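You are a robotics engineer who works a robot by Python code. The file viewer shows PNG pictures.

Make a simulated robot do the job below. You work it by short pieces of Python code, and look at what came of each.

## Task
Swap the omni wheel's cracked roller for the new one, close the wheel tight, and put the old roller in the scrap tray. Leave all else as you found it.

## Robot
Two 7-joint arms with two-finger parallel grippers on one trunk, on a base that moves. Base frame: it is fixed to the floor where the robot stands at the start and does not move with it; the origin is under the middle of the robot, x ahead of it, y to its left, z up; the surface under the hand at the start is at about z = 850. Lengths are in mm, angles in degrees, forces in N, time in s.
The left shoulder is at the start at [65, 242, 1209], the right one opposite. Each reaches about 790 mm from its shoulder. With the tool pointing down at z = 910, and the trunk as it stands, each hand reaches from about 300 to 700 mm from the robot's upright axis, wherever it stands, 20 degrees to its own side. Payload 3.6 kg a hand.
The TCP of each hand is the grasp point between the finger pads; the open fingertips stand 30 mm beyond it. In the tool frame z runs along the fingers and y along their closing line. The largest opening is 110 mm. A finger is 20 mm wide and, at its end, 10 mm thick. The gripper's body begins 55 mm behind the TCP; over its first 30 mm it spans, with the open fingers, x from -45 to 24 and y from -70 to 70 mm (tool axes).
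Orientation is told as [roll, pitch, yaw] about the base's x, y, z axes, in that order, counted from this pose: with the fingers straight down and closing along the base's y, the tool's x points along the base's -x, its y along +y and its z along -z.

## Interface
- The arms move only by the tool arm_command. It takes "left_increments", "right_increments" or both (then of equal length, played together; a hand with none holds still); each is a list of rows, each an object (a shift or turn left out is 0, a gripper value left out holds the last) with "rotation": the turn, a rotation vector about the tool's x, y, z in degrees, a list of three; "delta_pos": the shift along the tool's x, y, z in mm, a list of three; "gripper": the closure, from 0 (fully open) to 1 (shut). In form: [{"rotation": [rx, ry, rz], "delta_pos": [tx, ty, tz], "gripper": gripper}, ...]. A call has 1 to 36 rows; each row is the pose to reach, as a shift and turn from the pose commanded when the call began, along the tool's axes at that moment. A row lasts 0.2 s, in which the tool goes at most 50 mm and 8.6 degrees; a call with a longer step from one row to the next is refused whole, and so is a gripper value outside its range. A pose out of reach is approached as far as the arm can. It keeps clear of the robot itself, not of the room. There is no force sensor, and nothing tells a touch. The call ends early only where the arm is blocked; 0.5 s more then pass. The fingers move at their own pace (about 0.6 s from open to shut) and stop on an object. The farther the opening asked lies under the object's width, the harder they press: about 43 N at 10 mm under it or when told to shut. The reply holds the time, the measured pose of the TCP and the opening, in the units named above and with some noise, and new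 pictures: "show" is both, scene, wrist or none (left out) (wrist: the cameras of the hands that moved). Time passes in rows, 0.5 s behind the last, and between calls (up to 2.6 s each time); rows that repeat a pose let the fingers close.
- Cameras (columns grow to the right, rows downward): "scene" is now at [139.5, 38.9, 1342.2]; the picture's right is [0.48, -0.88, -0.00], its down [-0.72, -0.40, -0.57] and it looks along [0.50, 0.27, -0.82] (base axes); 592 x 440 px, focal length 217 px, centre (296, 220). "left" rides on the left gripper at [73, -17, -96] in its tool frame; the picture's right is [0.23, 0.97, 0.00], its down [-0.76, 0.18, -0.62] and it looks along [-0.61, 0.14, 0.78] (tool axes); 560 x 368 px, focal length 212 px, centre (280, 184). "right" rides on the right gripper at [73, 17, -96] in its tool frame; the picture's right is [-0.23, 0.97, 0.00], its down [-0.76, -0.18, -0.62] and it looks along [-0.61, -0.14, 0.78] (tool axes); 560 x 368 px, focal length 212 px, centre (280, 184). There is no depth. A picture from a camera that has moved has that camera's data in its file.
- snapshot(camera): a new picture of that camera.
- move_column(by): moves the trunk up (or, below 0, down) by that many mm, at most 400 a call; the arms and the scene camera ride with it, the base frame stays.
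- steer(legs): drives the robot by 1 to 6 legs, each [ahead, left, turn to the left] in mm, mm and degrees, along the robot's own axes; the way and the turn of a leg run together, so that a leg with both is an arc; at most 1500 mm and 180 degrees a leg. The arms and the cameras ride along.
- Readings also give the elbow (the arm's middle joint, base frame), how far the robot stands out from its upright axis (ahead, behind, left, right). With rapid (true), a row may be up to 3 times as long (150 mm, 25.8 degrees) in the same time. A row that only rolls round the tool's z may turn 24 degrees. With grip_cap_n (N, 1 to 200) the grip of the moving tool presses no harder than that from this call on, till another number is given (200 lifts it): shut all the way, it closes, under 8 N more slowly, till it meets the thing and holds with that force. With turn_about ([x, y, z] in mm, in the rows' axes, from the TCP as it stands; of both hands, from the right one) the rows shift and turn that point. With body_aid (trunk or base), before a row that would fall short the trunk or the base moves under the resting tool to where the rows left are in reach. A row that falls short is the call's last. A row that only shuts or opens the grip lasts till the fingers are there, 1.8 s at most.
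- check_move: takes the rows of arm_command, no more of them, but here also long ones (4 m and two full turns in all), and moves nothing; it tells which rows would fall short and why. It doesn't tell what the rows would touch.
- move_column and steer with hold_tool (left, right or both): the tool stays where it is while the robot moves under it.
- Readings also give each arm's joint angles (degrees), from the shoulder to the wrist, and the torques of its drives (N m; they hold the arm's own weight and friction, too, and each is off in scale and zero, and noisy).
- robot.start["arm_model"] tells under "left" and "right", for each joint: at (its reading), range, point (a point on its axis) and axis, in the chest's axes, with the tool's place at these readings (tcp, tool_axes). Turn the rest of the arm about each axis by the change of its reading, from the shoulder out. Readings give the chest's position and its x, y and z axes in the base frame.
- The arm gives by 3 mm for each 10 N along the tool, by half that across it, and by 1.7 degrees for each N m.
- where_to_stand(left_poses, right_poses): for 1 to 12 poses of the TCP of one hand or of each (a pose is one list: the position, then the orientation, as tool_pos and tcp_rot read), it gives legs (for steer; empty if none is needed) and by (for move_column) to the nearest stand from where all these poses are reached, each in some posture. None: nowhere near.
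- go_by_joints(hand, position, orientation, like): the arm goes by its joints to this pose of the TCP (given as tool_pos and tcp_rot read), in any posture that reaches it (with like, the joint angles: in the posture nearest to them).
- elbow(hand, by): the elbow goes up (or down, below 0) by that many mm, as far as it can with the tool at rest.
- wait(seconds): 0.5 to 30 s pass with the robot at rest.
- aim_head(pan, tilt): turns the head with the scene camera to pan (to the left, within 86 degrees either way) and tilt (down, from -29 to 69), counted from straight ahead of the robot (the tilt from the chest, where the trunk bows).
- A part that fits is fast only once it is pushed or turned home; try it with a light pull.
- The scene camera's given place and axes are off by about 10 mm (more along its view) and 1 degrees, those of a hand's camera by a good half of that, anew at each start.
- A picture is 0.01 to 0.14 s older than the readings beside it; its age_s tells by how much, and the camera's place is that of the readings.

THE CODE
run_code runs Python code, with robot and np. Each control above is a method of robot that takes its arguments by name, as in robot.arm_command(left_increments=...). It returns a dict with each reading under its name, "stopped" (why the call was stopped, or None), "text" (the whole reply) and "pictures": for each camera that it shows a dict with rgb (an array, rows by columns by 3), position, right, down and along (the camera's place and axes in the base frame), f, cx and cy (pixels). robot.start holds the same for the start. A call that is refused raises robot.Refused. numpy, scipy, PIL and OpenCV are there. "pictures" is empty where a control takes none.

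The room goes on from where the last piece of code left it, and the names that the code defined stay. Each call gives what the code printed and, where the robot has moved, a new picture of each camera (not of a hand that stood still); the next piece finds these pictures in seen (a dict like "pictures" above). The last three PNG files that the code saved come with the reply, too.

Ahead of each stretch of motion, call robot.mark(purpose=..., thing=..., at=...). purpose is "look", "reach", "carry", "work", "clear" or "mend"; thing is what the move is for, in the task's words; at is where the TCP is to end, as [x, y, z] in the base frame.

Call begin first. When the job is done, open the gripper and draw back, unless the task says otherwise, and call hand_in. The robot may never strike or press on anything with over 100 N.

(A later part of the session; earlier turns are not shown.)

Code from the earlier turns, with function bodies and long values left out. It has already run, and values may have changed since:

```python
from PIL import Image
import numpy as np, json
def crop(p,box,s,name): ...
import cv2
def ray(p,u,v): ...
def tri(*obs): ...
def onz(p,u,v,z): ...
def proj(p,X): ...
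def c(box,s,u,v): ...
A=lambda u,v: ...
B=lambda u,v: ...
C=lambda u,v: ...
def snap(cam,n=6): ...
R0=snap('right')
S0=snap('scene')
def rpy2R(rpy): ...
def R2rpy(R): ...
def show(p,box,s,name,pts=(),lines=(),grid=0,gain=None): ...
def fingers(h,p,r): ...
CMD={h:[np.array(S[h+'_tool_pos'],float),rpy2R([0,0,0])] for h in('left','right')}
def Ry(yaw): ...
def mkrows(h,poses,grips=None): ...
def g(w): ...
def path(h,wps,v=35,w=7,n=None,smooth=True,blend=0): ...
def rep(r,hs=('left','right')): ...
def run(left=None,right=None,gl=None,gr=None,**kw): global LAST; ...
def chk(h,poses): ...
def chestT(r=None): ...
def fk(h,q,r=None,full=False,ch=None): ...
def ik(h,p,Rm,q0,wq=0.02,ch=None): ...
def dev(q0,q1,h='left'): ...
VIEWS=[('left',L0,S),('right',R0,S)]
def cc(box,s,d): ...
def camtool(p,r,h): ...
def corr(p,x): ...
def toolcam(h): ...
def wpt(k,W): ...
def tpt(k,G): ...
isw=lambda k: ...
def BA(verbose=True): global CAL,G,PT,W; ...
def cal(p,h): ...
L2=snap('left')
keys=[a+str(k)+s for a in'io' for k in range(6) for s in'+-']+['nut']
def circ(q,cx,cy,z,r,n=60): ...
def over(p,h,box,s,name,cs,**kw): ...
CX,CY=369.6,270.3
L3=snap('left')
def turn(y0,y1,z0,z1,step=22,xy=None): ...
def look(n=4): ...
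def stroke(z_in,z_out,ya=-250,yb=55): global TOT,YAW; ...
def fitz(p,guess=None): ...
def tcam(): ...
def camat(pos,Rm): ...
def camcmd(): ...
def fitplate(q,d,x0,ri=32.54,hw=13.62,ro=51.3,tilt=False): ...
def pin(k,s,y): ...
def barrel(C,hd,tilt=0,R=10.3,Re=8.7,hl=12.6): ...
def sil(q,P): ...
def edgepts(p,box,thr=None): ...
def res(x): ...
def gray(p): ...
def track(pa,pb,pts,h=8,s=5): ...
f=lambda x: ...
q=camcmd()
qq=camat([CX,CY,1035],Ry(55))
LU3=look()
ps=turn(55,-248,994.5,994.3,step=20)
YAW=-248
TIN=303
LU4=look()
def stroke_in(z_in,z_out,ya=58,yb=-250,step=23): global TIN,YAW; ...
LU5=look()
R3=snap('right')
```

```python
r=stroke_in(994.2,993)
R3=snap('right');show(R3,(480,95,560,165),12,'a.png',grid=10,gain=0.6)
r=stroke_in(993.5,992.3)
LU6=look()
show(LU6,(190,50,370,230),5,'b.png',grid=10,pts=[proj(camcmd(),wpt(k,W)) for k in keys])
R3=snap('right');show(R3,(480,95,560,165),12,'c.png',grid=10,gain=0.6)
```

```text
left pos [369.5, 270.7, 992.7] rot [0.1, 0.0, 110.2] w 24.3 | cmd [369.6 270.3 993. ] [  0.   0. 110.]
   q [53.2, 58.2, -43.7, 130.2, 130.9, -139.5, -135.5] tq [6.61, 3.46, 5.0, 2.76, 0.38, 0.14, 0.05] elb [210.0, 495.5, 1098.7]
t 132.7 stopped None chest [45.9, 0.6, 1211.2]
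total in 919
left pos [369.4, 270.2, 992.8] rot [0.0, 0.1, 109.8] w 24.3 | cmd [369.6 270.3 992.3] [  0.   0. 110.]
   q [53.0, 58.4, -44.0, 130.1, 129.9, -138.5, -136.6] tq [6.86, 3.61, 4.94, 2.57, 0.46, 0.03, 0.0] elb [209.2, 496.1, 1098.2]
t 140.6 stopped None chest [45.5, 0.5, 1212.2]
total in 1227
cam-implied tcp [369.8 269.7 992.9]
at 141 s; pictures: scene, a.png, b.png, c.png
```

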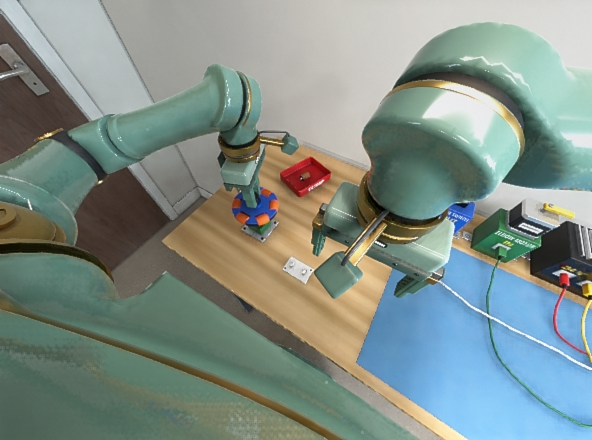

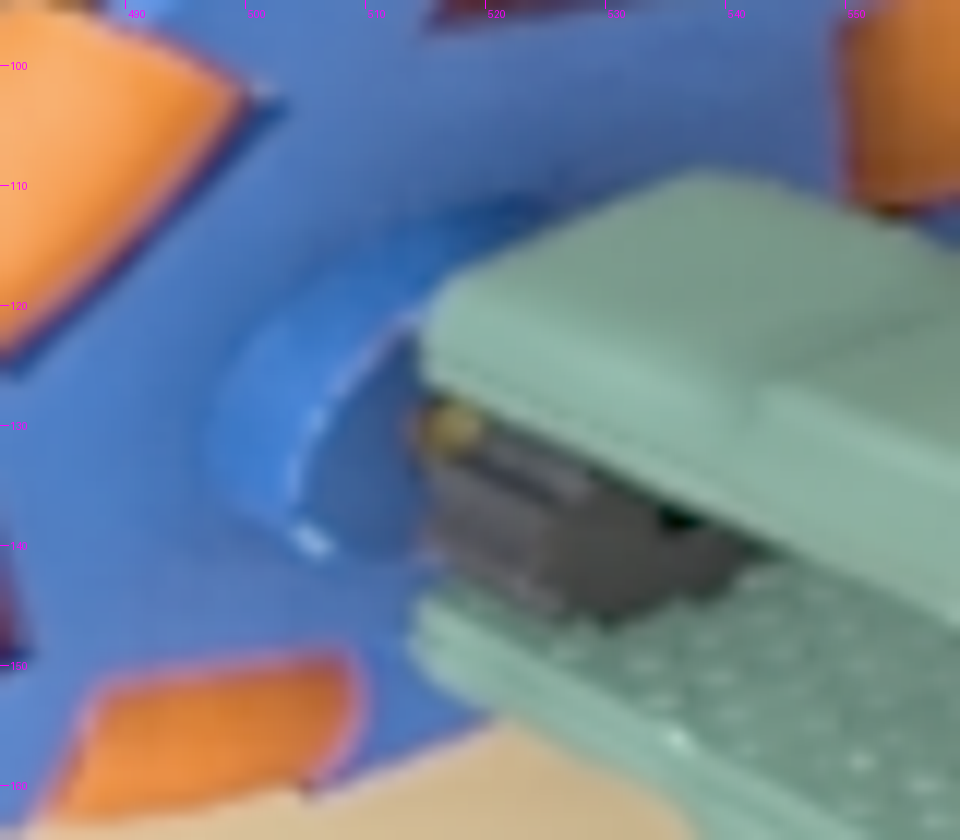

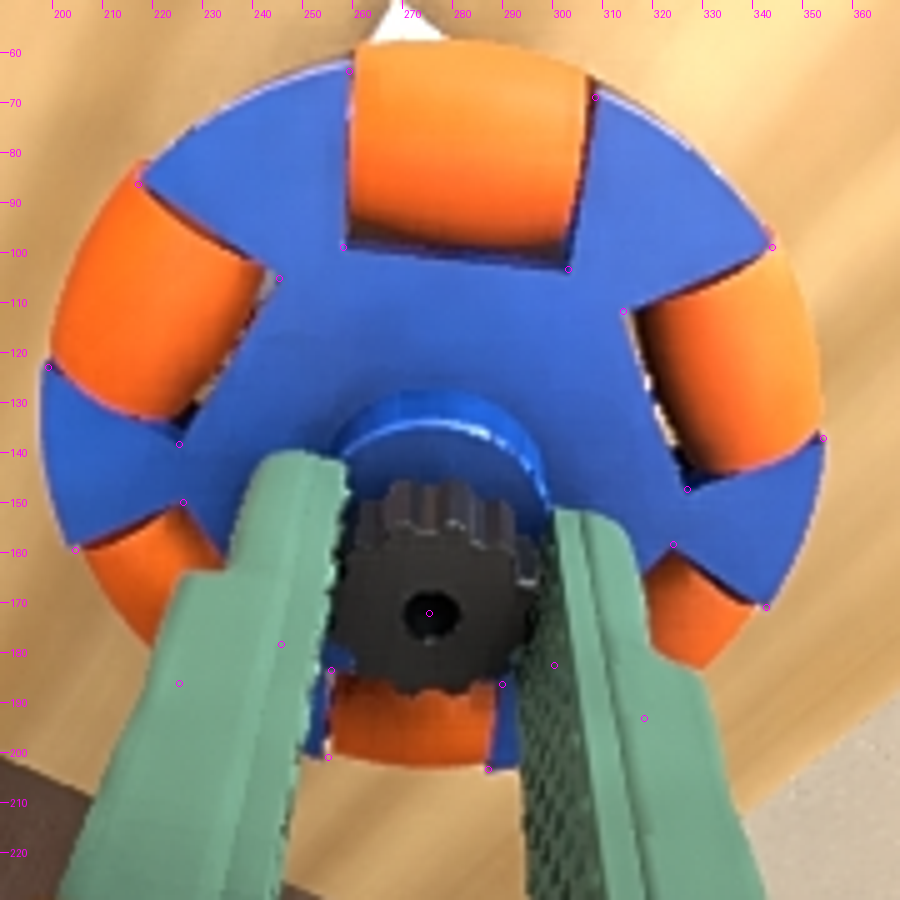

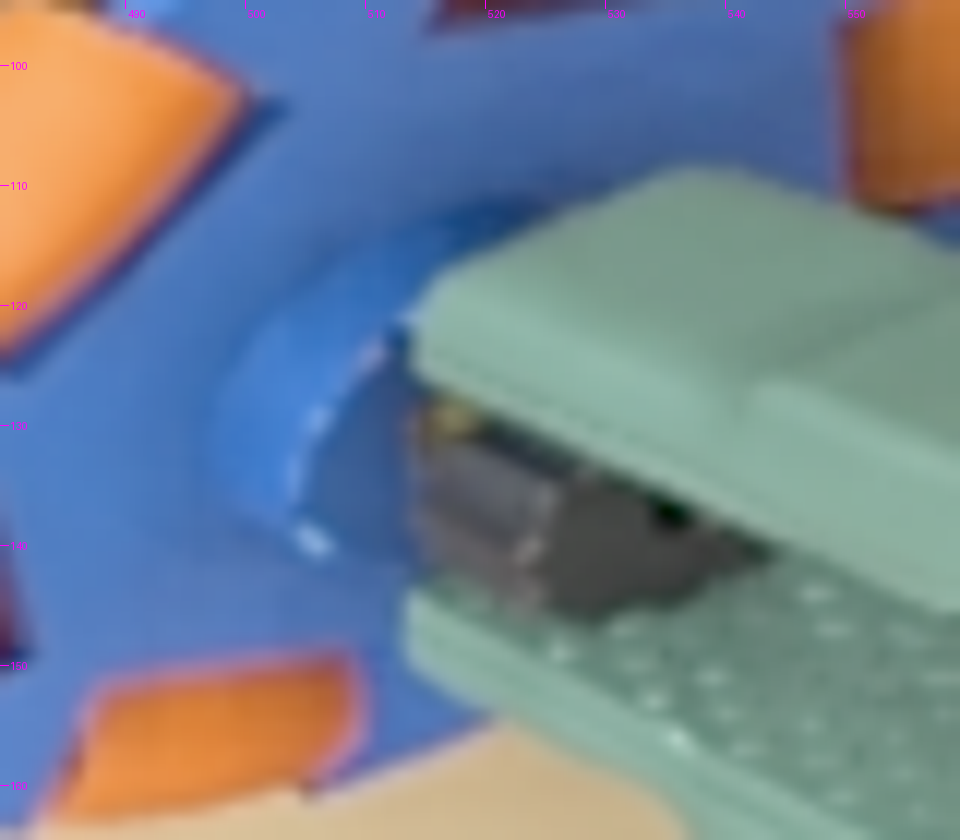

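```python
r=stroke_in(992.8,992,ya=58,yb=-215,step=20)
LU7=look()
show(LU7,(190,50,370,230),5,'b.png',grid=10,pts=[proj(camcmd(),wpt(k,W)) for k in keys])
R3=snap('right');show(R3,(480,95,560,165),12,'c.png',grid=10,gain=0.6)
```

```text
left pos [368.9, 270.7, 992.3] rot [-0.1, -0.1, 146.1] w 24.2 | cmd [369.6 270.3 992. ] [  0.   0. 145.]
   q [59.8, 61.3, -52.3, 130.2, 126.6, -130.7, -104.6] tq [6.75, 2.17, 4.87, 2.04, 0.28, -0.24, -0.38] elb [212.0, 503.9, 1120.2]
t 148.2 stopped None chest [45.6, 0.7, 1211.3]
total in 1500
cam-implied tcp [369.5 270.7 991.4]
at 148 s; pictures: scene, left, b.png, c.png
```

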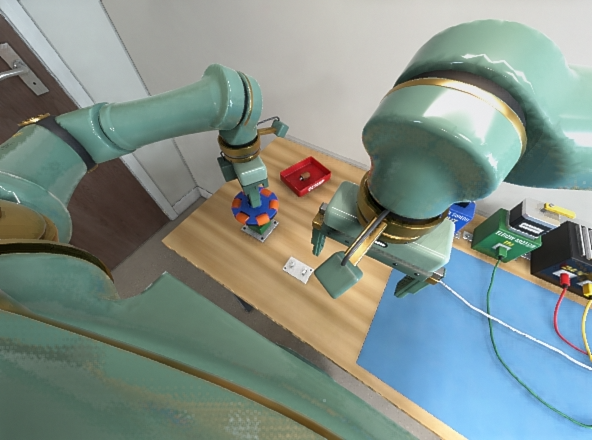

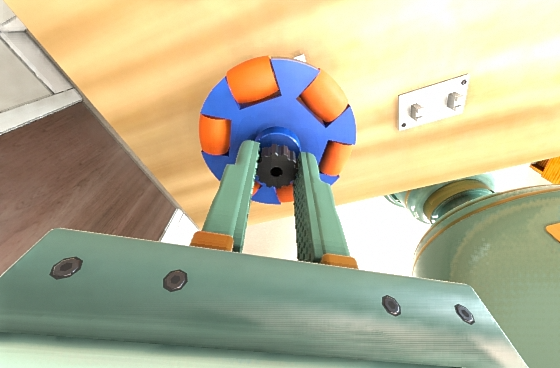

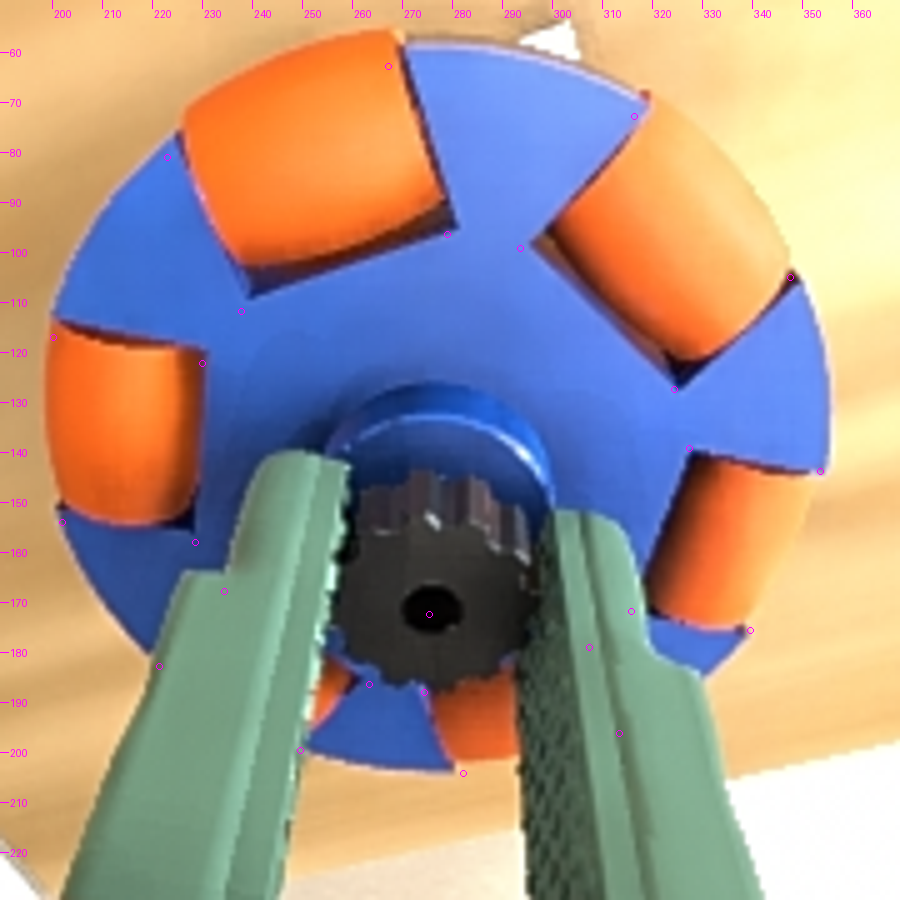

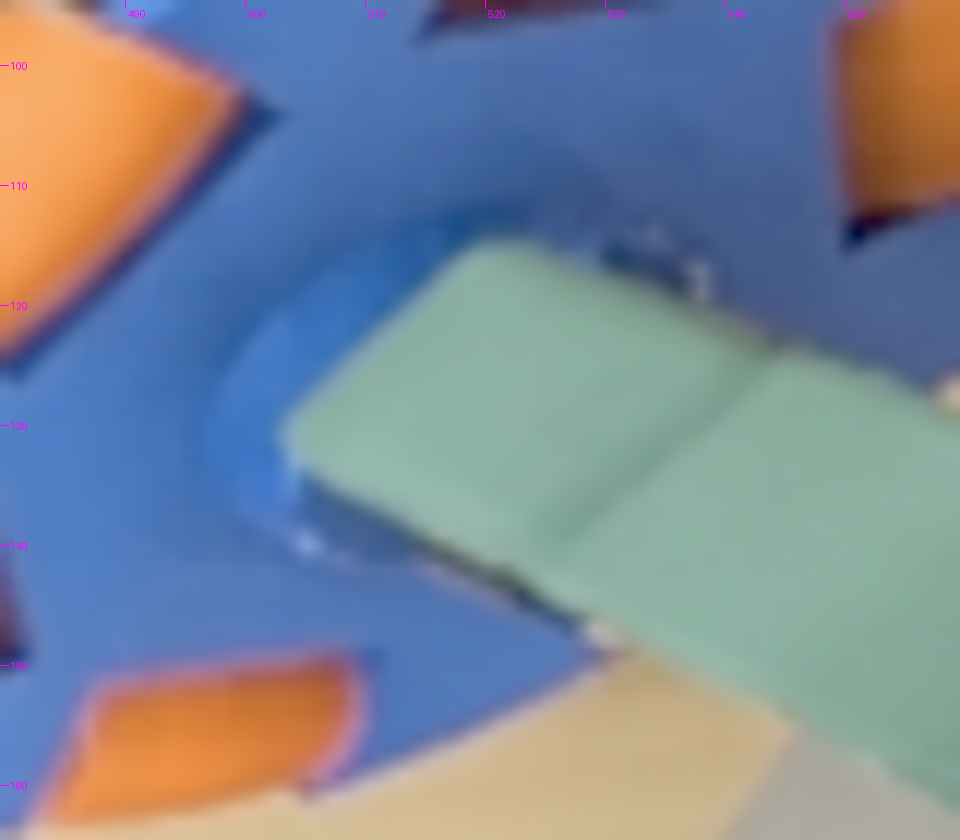

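```python
ps=[([CX,CY,992],Ry(y)) for y in (-218,-222,-225,-227)]
r=run(left=ps);YAW=-227
LU8=look()
show(LU8,(190,50,370,230),5,'b.png',grid=10,pts=[proj(camcmd(),wpt(k,W)) for k in keys])
show(LU7,(245,120,310,195),12,'a.png',grid=10,gain=.6)
show(LU8,(245,120,310,195),12,'c.png',grid=10,gain=.6)
R4=snap('right');print(np.round(track(R3,R4,[(480,125),(515,96),(460,141),(550,112)]),2).tolist())
```

```text
left pos [369.3, 270.4, 992.4] rot [-0.1, 0.2, 133.6] w 24.1 | cmd [369.6 270.3 992. ] [  0.   0. 133.]
   q [56.4, 60.3, -48.4, 130.3, 127.5, -133.6, -115.8] tq [7.16, 3.37, 6.04, 2.84, 0.34, -0.11, -0.16] elb [209.8, 500.9, 1110.4]
t 149.6 stopped None chest [45.8, 0.6, 1211.7]
cam-implied tcp [369.2 271.4 990.5]
[[480.0, 125.0, 0.33, -0.33, 1.0], [515.0, 96.0, 0.33, -0.33, 0.98], [460.0, 141.0, 0.17, -0.17, 1.0], [550.0, 112.0, 1.0, -1.0, 0.95]]
at 150 s; pictures: scene, left, b.png, a.png, c.png
```

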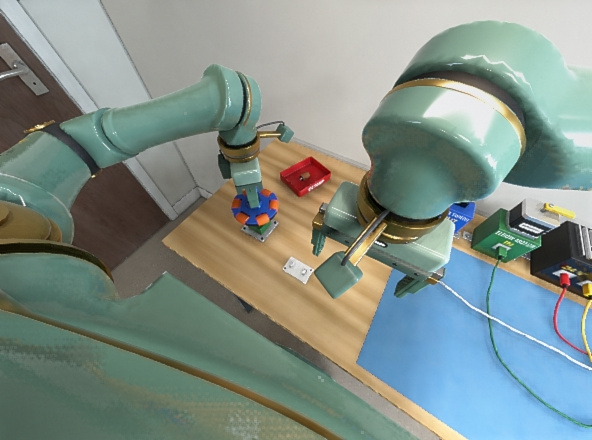

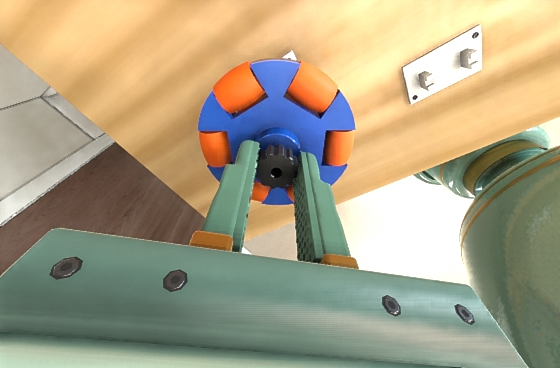

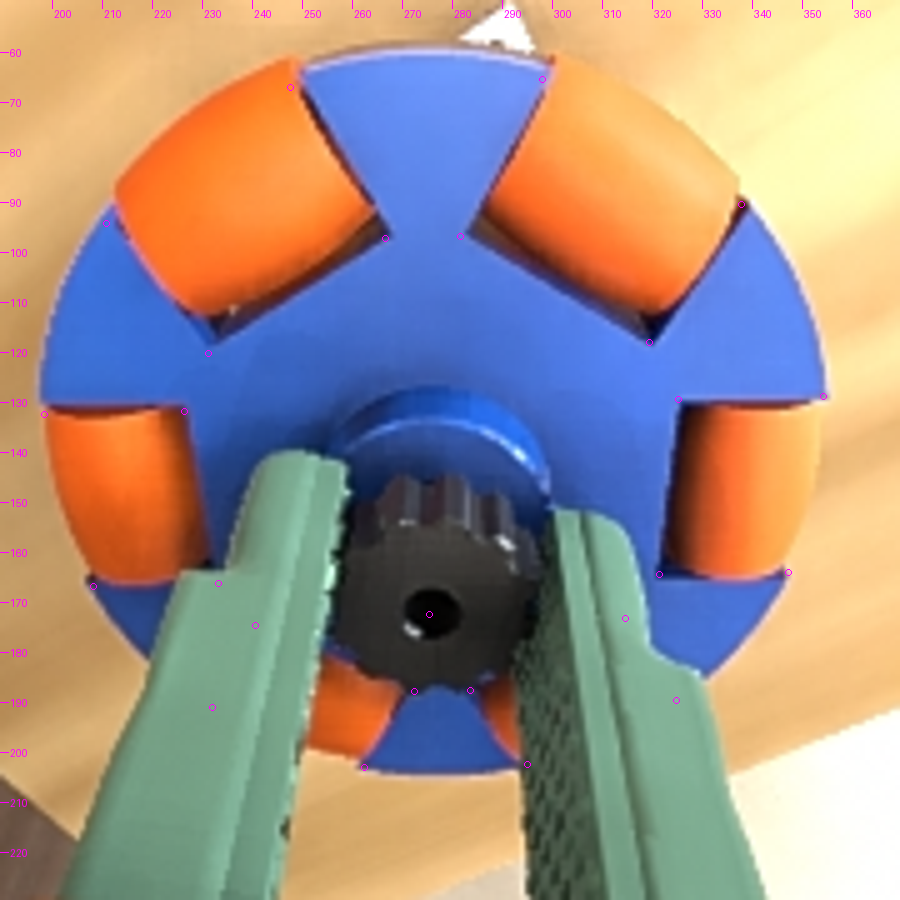

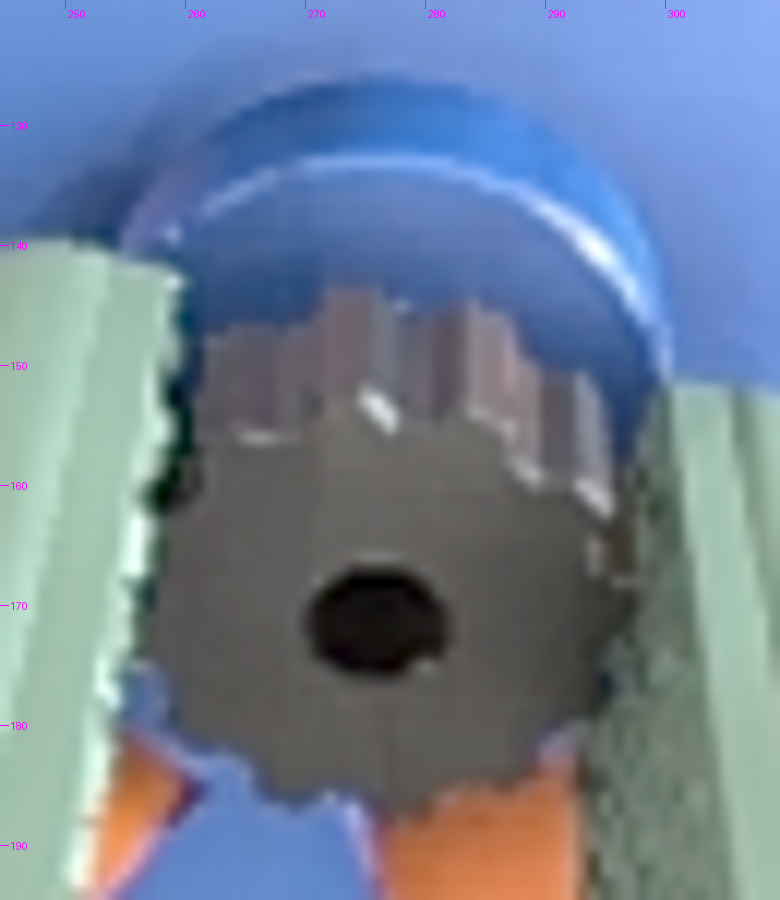

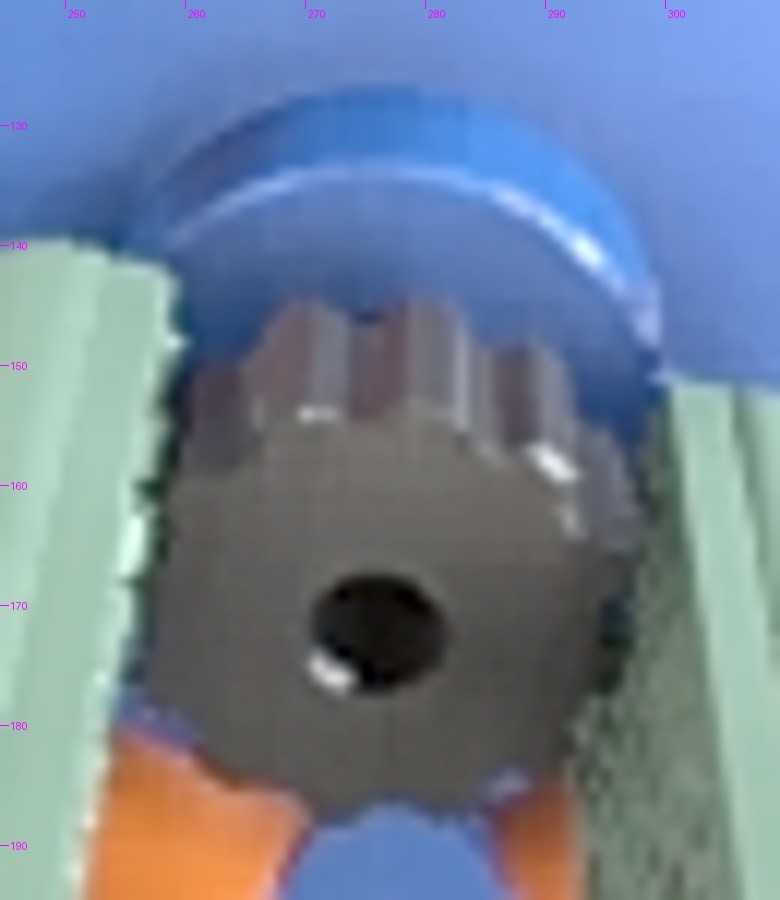

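```python
ps=[([CX,CY,992],Ry(y)) for y in (-231,-237,-243,-248,-251,-252)]
r=run(left=ps);YAW=-252
LU9=look()
show(LU9,(190,50,370,230),5,'b.png',grid=10,pts=[proj(camcmd(),wpt(k,W)) for k in keys])
show(LU9,(245,120,310,195),12,'c.png',grid=10,gain=.6)
def phase(p,r,uv,ztop=977):
    # lobe phase of the nut from its far rim, in world degrees mod 30
    q=camat(CMD_at,rpy2R(r['left_tcp_rot']));C=onz(q,uv[0],uv[1],ztop);im=p['rgb'].astype(np.float32).sum(2)
    yaw=r['left_tcp_rot'][2];angs=np.radians(yaw+13+np.linspace(-45,45,181,endpoint=False))
    P=np.stack([C[0]+11.6*np.cos(angs),C[1]+11.6*np.sin(angs),np.full(len(angs),ztop)],1);u=proj(q,P).astype(np.float32)
    v=cv2.remap(im,u[None,:,0],u[None,:,1],cv2.INTER_CUBIC)[0];v=v-np.polyval(np.polyfit(angs,v,1),angs)
    return (np.degrees(np.angle(np.sum(-v*np.exp(12j*angs))))/12)%30
CMD_at=[CX,CY,992]
for nm,p,uv in(('start',L3,(275.8,172.4)),('U7',LU7,(276,171.3)),('U8',LU8,(276,172.2)),('U9',LU9,(276,172))):
    rr=[v[2] for v in VIEWS if v[1] is p][0];print(nm,rr['left_tcp_rot'][2],round(phase(p,rr,uv),1))
```

```text
left pos [369.3, 270.5, 992.6] rot [0.0, 0.1, 109.0] w 24.1 | cmd [369.6 270.3 992. ] [  0.   0. 108.]
   q [53.7, 58.8, -44.9, 130.3, 129.4, -137.5, -138.0] tq [6.44, 2.66, 6.39, 3.15, 0.6, -0.11, -0.34] elb [211.2, 497.4, 1100.4]
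t 151.0 stopped None chest [45.8, 0.7, 1211.7]
cam-implied tcp [368.9 270.9 991.5]
start 102.9 28.2
U7 146.1 14.0
U8 133.6 14.7
U9 109.0 15.0
at 151 s; pictures: scene, left, b.png, c.png
```

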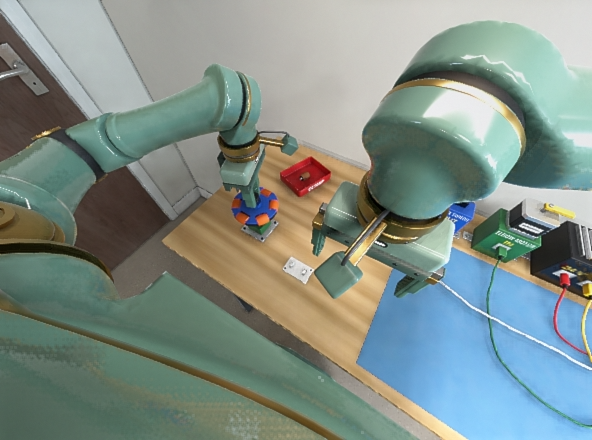

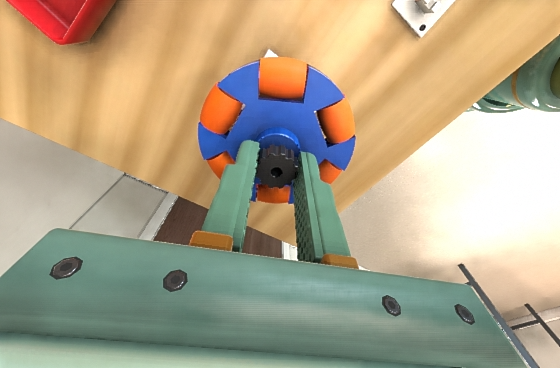

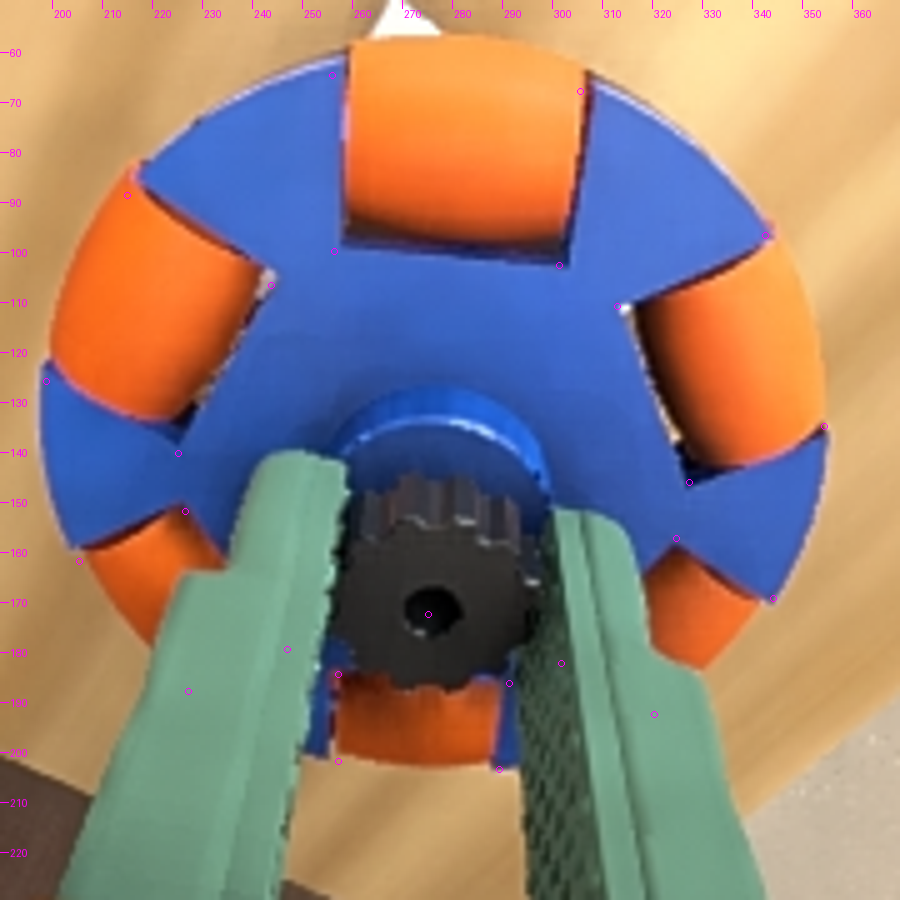

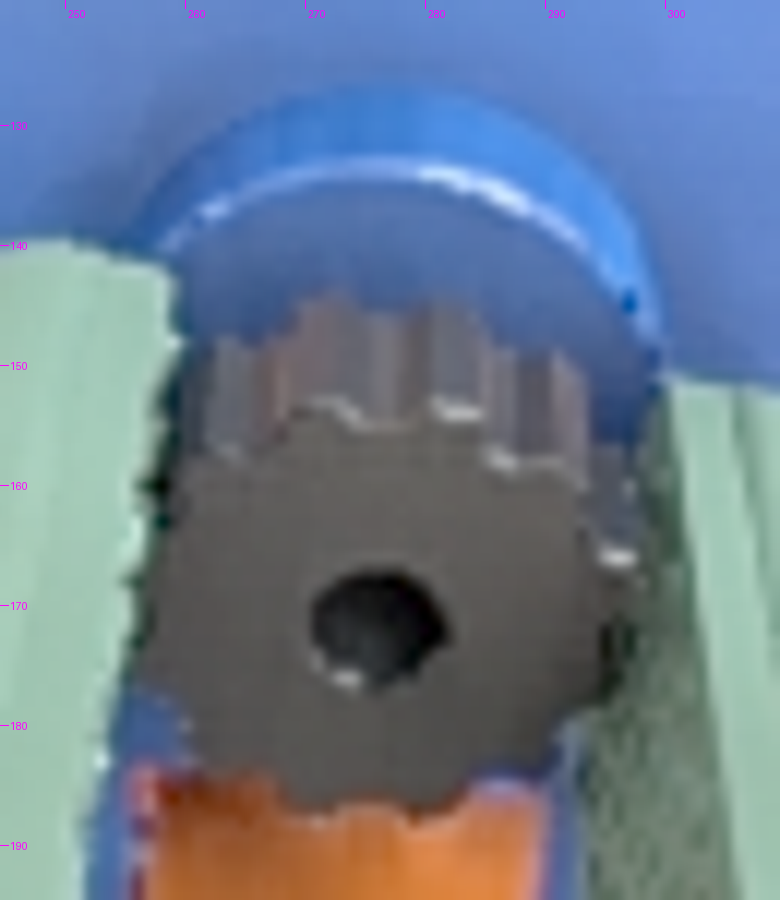

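```python
robot.mark(purpose='clear',thing='thumb nut and omni wheel',at=[345,400,1090])
p0=(np.array([CX,CY,992.]),Ry(-251))
r=run(left=[p0,p0]+[([369.7,270.2,z],Ry(-252)) for z in (998,1010,1022)],gl=[g(34),g(44)]+[g(44)]*3)
LF=look()
RF=snap('right')
show(LF,(245,105,310,170),14,'a.png',grid=5,gain=.6)
a=Image.fromarray((255*(R0['rgb']/255.)**.6).astype(np.uint8)).crop((490,103,560,153)).resize((980,700),Image.BICUBIC)
b=Image.fromarray((255*(RF['rgb']/255.)**.6).astype(np.uint8)).crop((490,103,560,153)).resize((980,700),Image.BICUBIC)
im=Image.new('RGB',(980,1400));im.paste(a,(0,0));im.paste(b,(0,700));im.save('b.png')
show(L2,(245,105,310,170),14,'c.png',grid=5,gain=.6)
print(np.round(track(R0,RF,[(537,136),(503,130),(480,125),(515,96),(443,83)],h=6),2).tolist())
print(np.round(track(L2,LF,[(277,149),(277,116),(248,95),(307,95)],h=6),2).tolist())
```

```text
left pos [370.3, 268.1, 1021.4] rot [0.0, 0.0, 107.9] w 44.4 | cmd [ 369.7  270.2 1022. ] [  0.   0. 108.]
   q [61.5, 59.9, -47.7, 130.5, 136.9, -139.5, -135.5] tq [7.08, 2.83, 5.87, 1.16, -0.11, -0.08, 0.03] elb [216.3, 500.3, 1121.9]
t 153.0 stopped None chest [45.5, 0.5, 1211.7]
cam-implied tcp [ 370.2  270.9 1022.3]
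[[537.0, 136.0, -0.33, 0.5, 0.94], [503.0, 130.0, 0.17, 0.0, 0.83], [480.0, 125.0, 0.83, 0.5, 0.95], [515.0, 96.0, 0.67, 0.0, 0.99], [443.0, 83.0, 0.0, 0.17, 0.99]]
[[277.0, 149.0, -0.67, -0.67, 0.98], [277.0, 116.0, 0.83, -0.17, 0.86], [248.0, 95.0, 1.67, -2.17, 0.98], [307.0, 95.0, 0.33, 2.5, 0.86]]
at 153 s; pictures: scene, left, a.png, b.png, c.png
```

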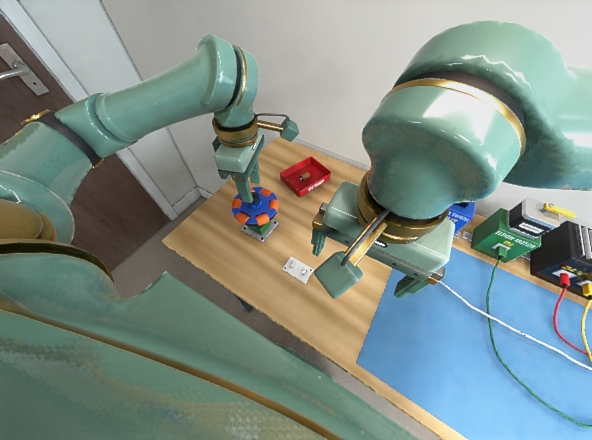

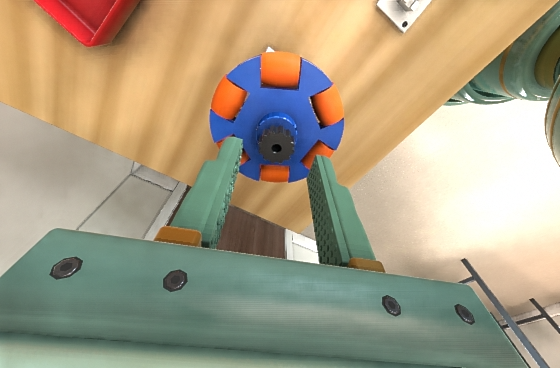

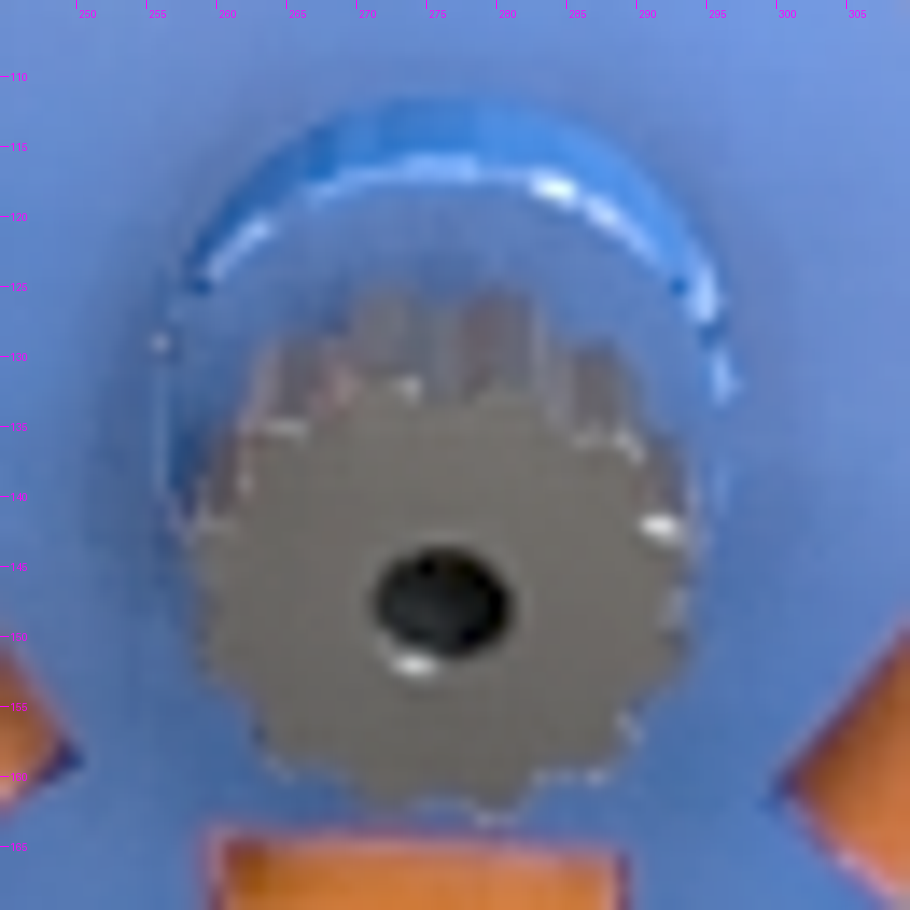

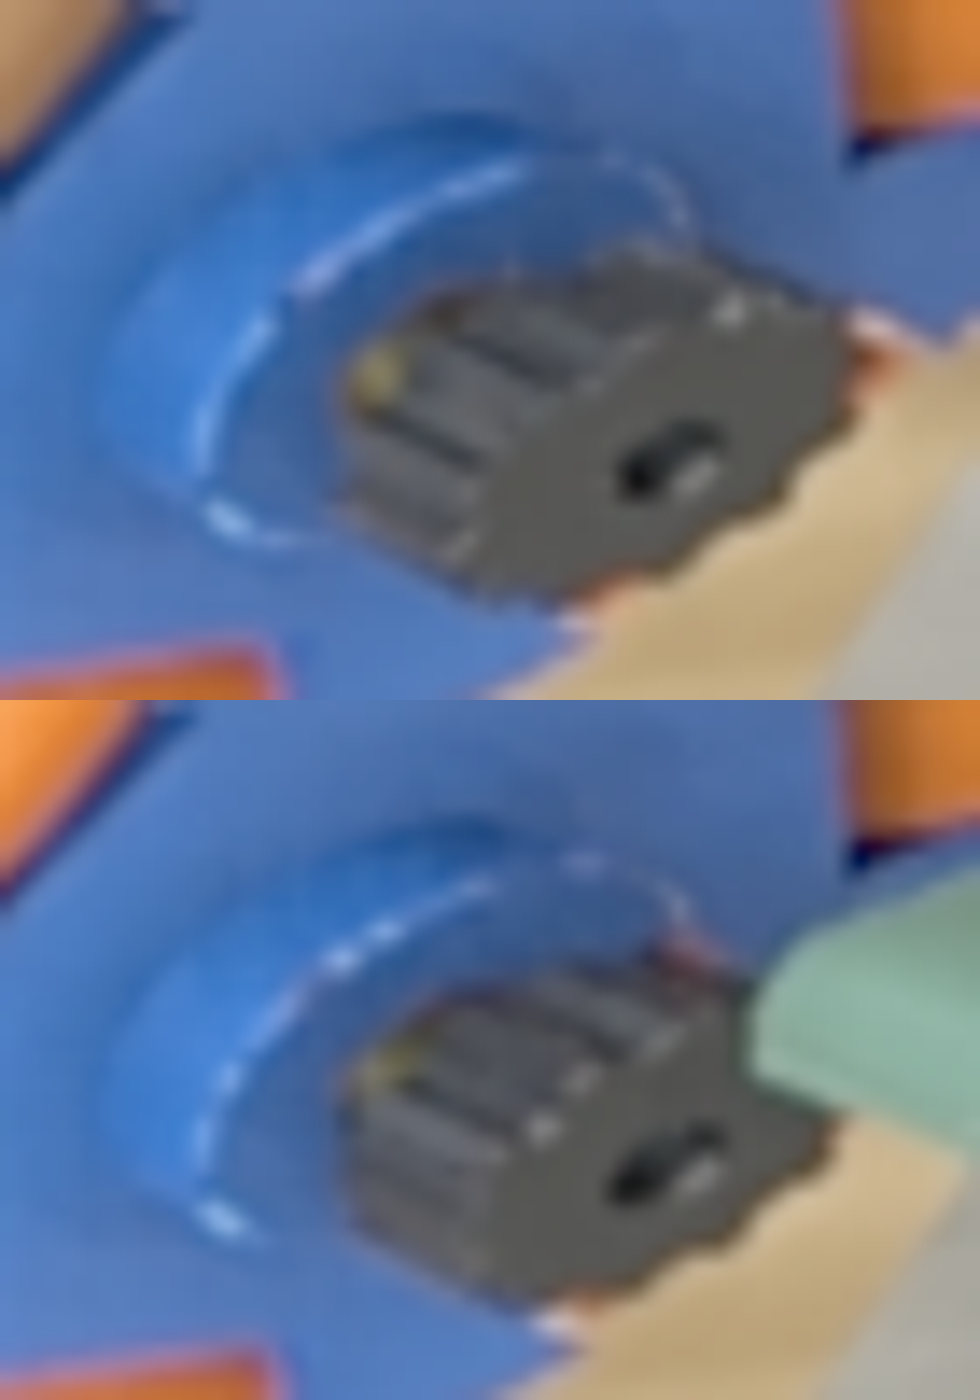

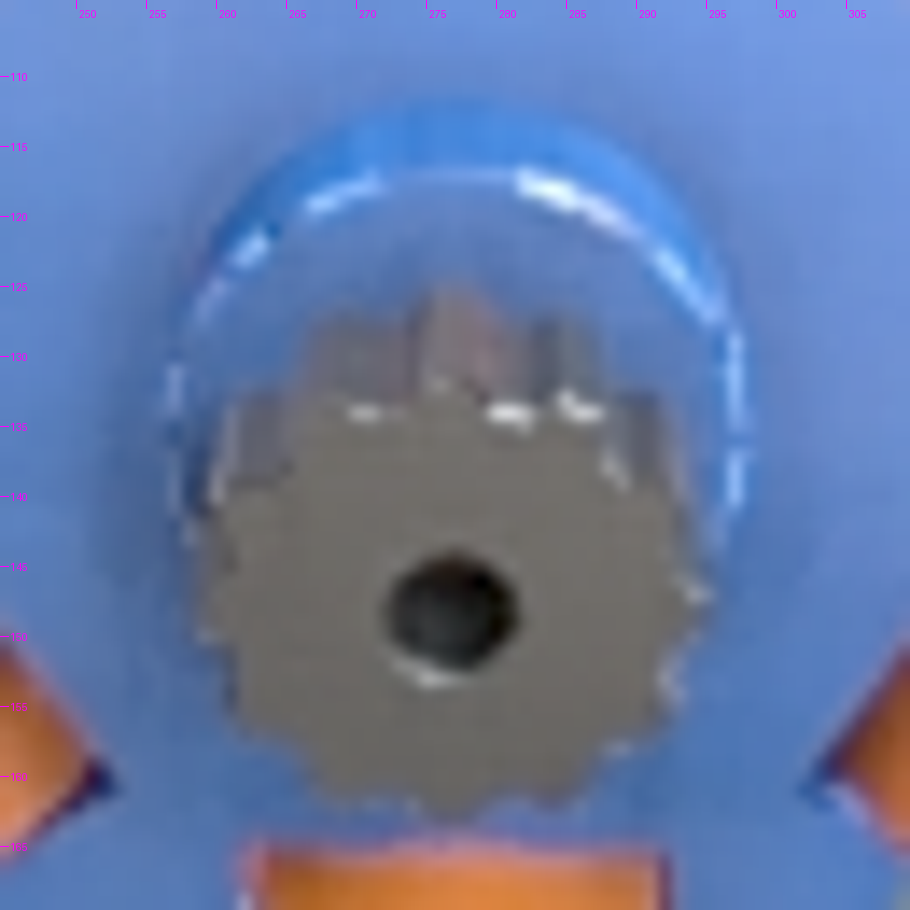

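```python
ps=path('left',[([366,290,1060],Ry(-245)),([345,400,1090],Ry(-215))],v=35,blend=20)
r=run(left=ps,gl=list(np.linspace(g(44),0,len(ps))))
SF=snap('scene');RF=snap('right')
a=Image.fromarray(S0['rgb']).crop((200,130,360,300)).resize((800,850),Image.BICUBIC)
b=Image.fromarray(SF['rgb']).crop((200,130,360,300)).resize((800,850),Image.BICUBIC)
im=Image.new('RGB',(1600,850));im.paste(a,(0,0));im.paste(b,(800,0));im.save('a.png')
show(RF,(0,0,560,368),2,'b.png')
```

```text
left pos [344.9, 400.3, 1090.1] rot [0.2, 0.2, 145.3] w 110.0 | cmd [ 345.  400. 1090.] [  0.   0. 145.]
   q [66.6, 86.6, -43.7, 125.1, 145.3, -130.6, -128.6] tq [4.85, 4.11, 6.09, -0.3, -0.1, -0.15, 0.09] elb [110.3, 550.8, 1207.8]
t 154.9 stopped None chest [45.3, 0.6, 1211.7]
at 155 s; pictures: scene, left, a.png, b.png
```

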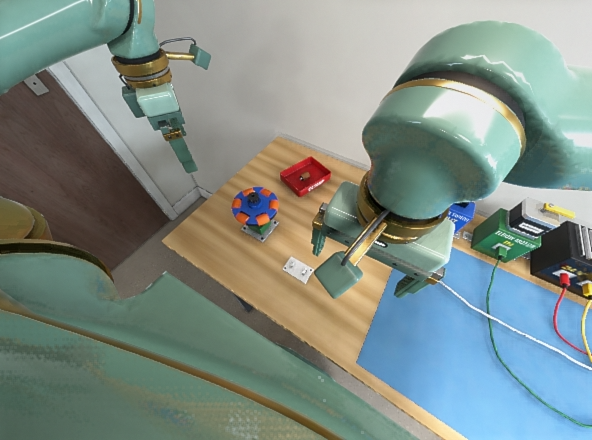

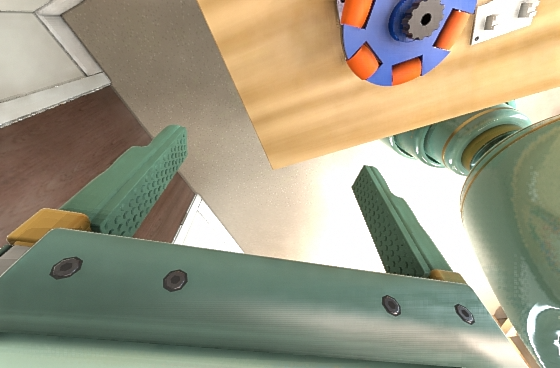

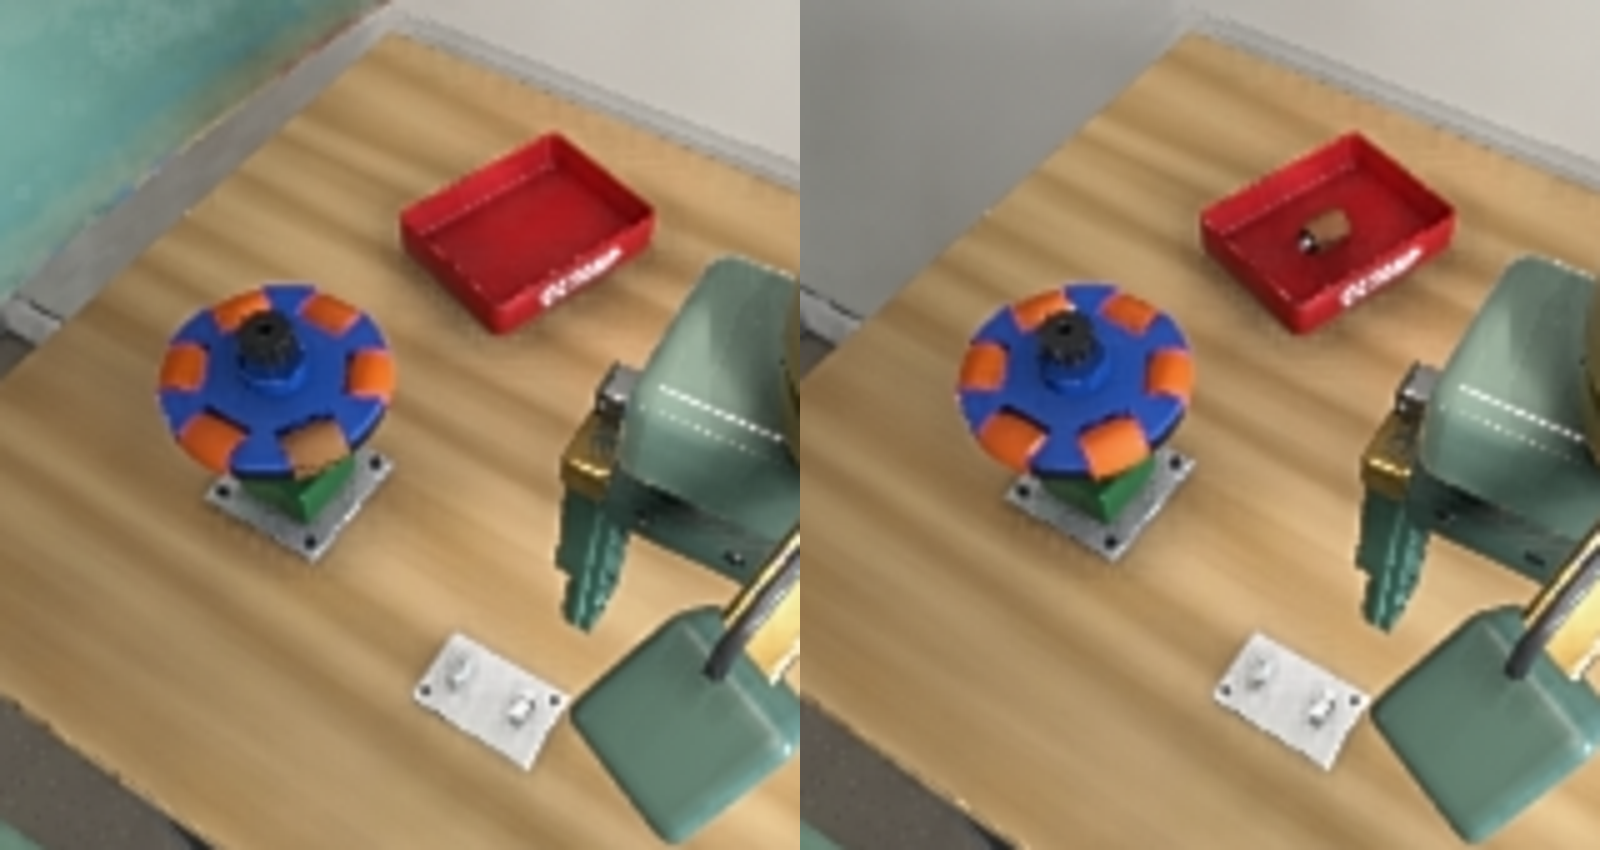

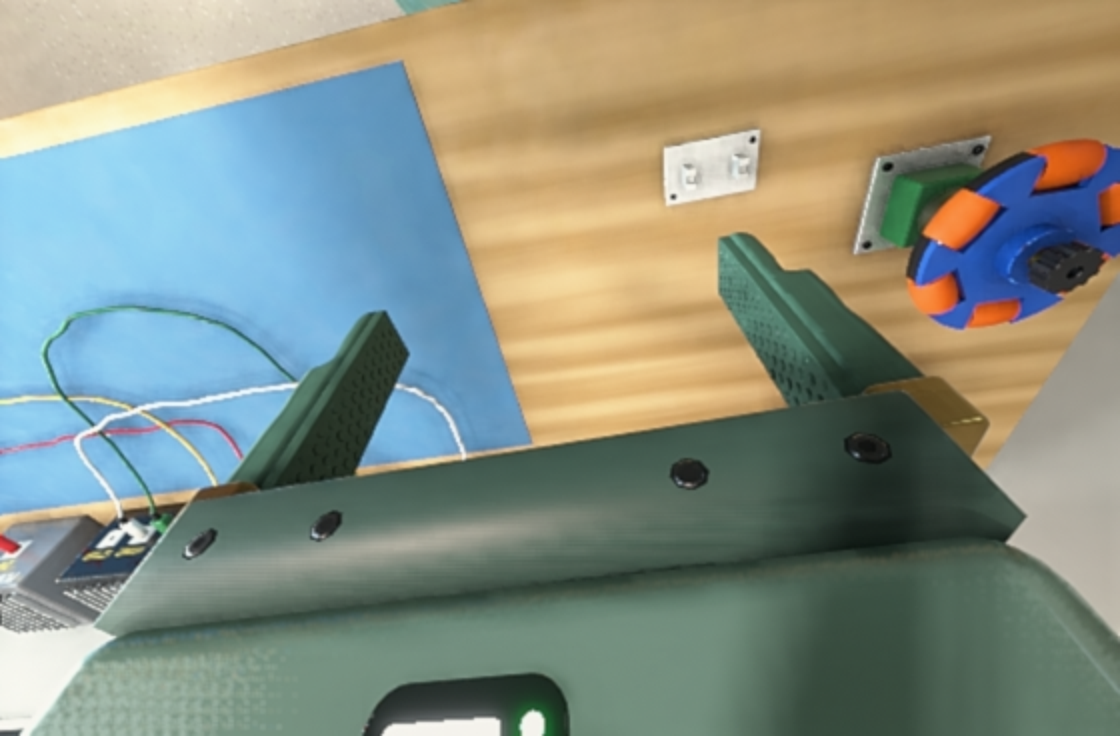

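Request:
hand_in()

```text
Handed in.
```

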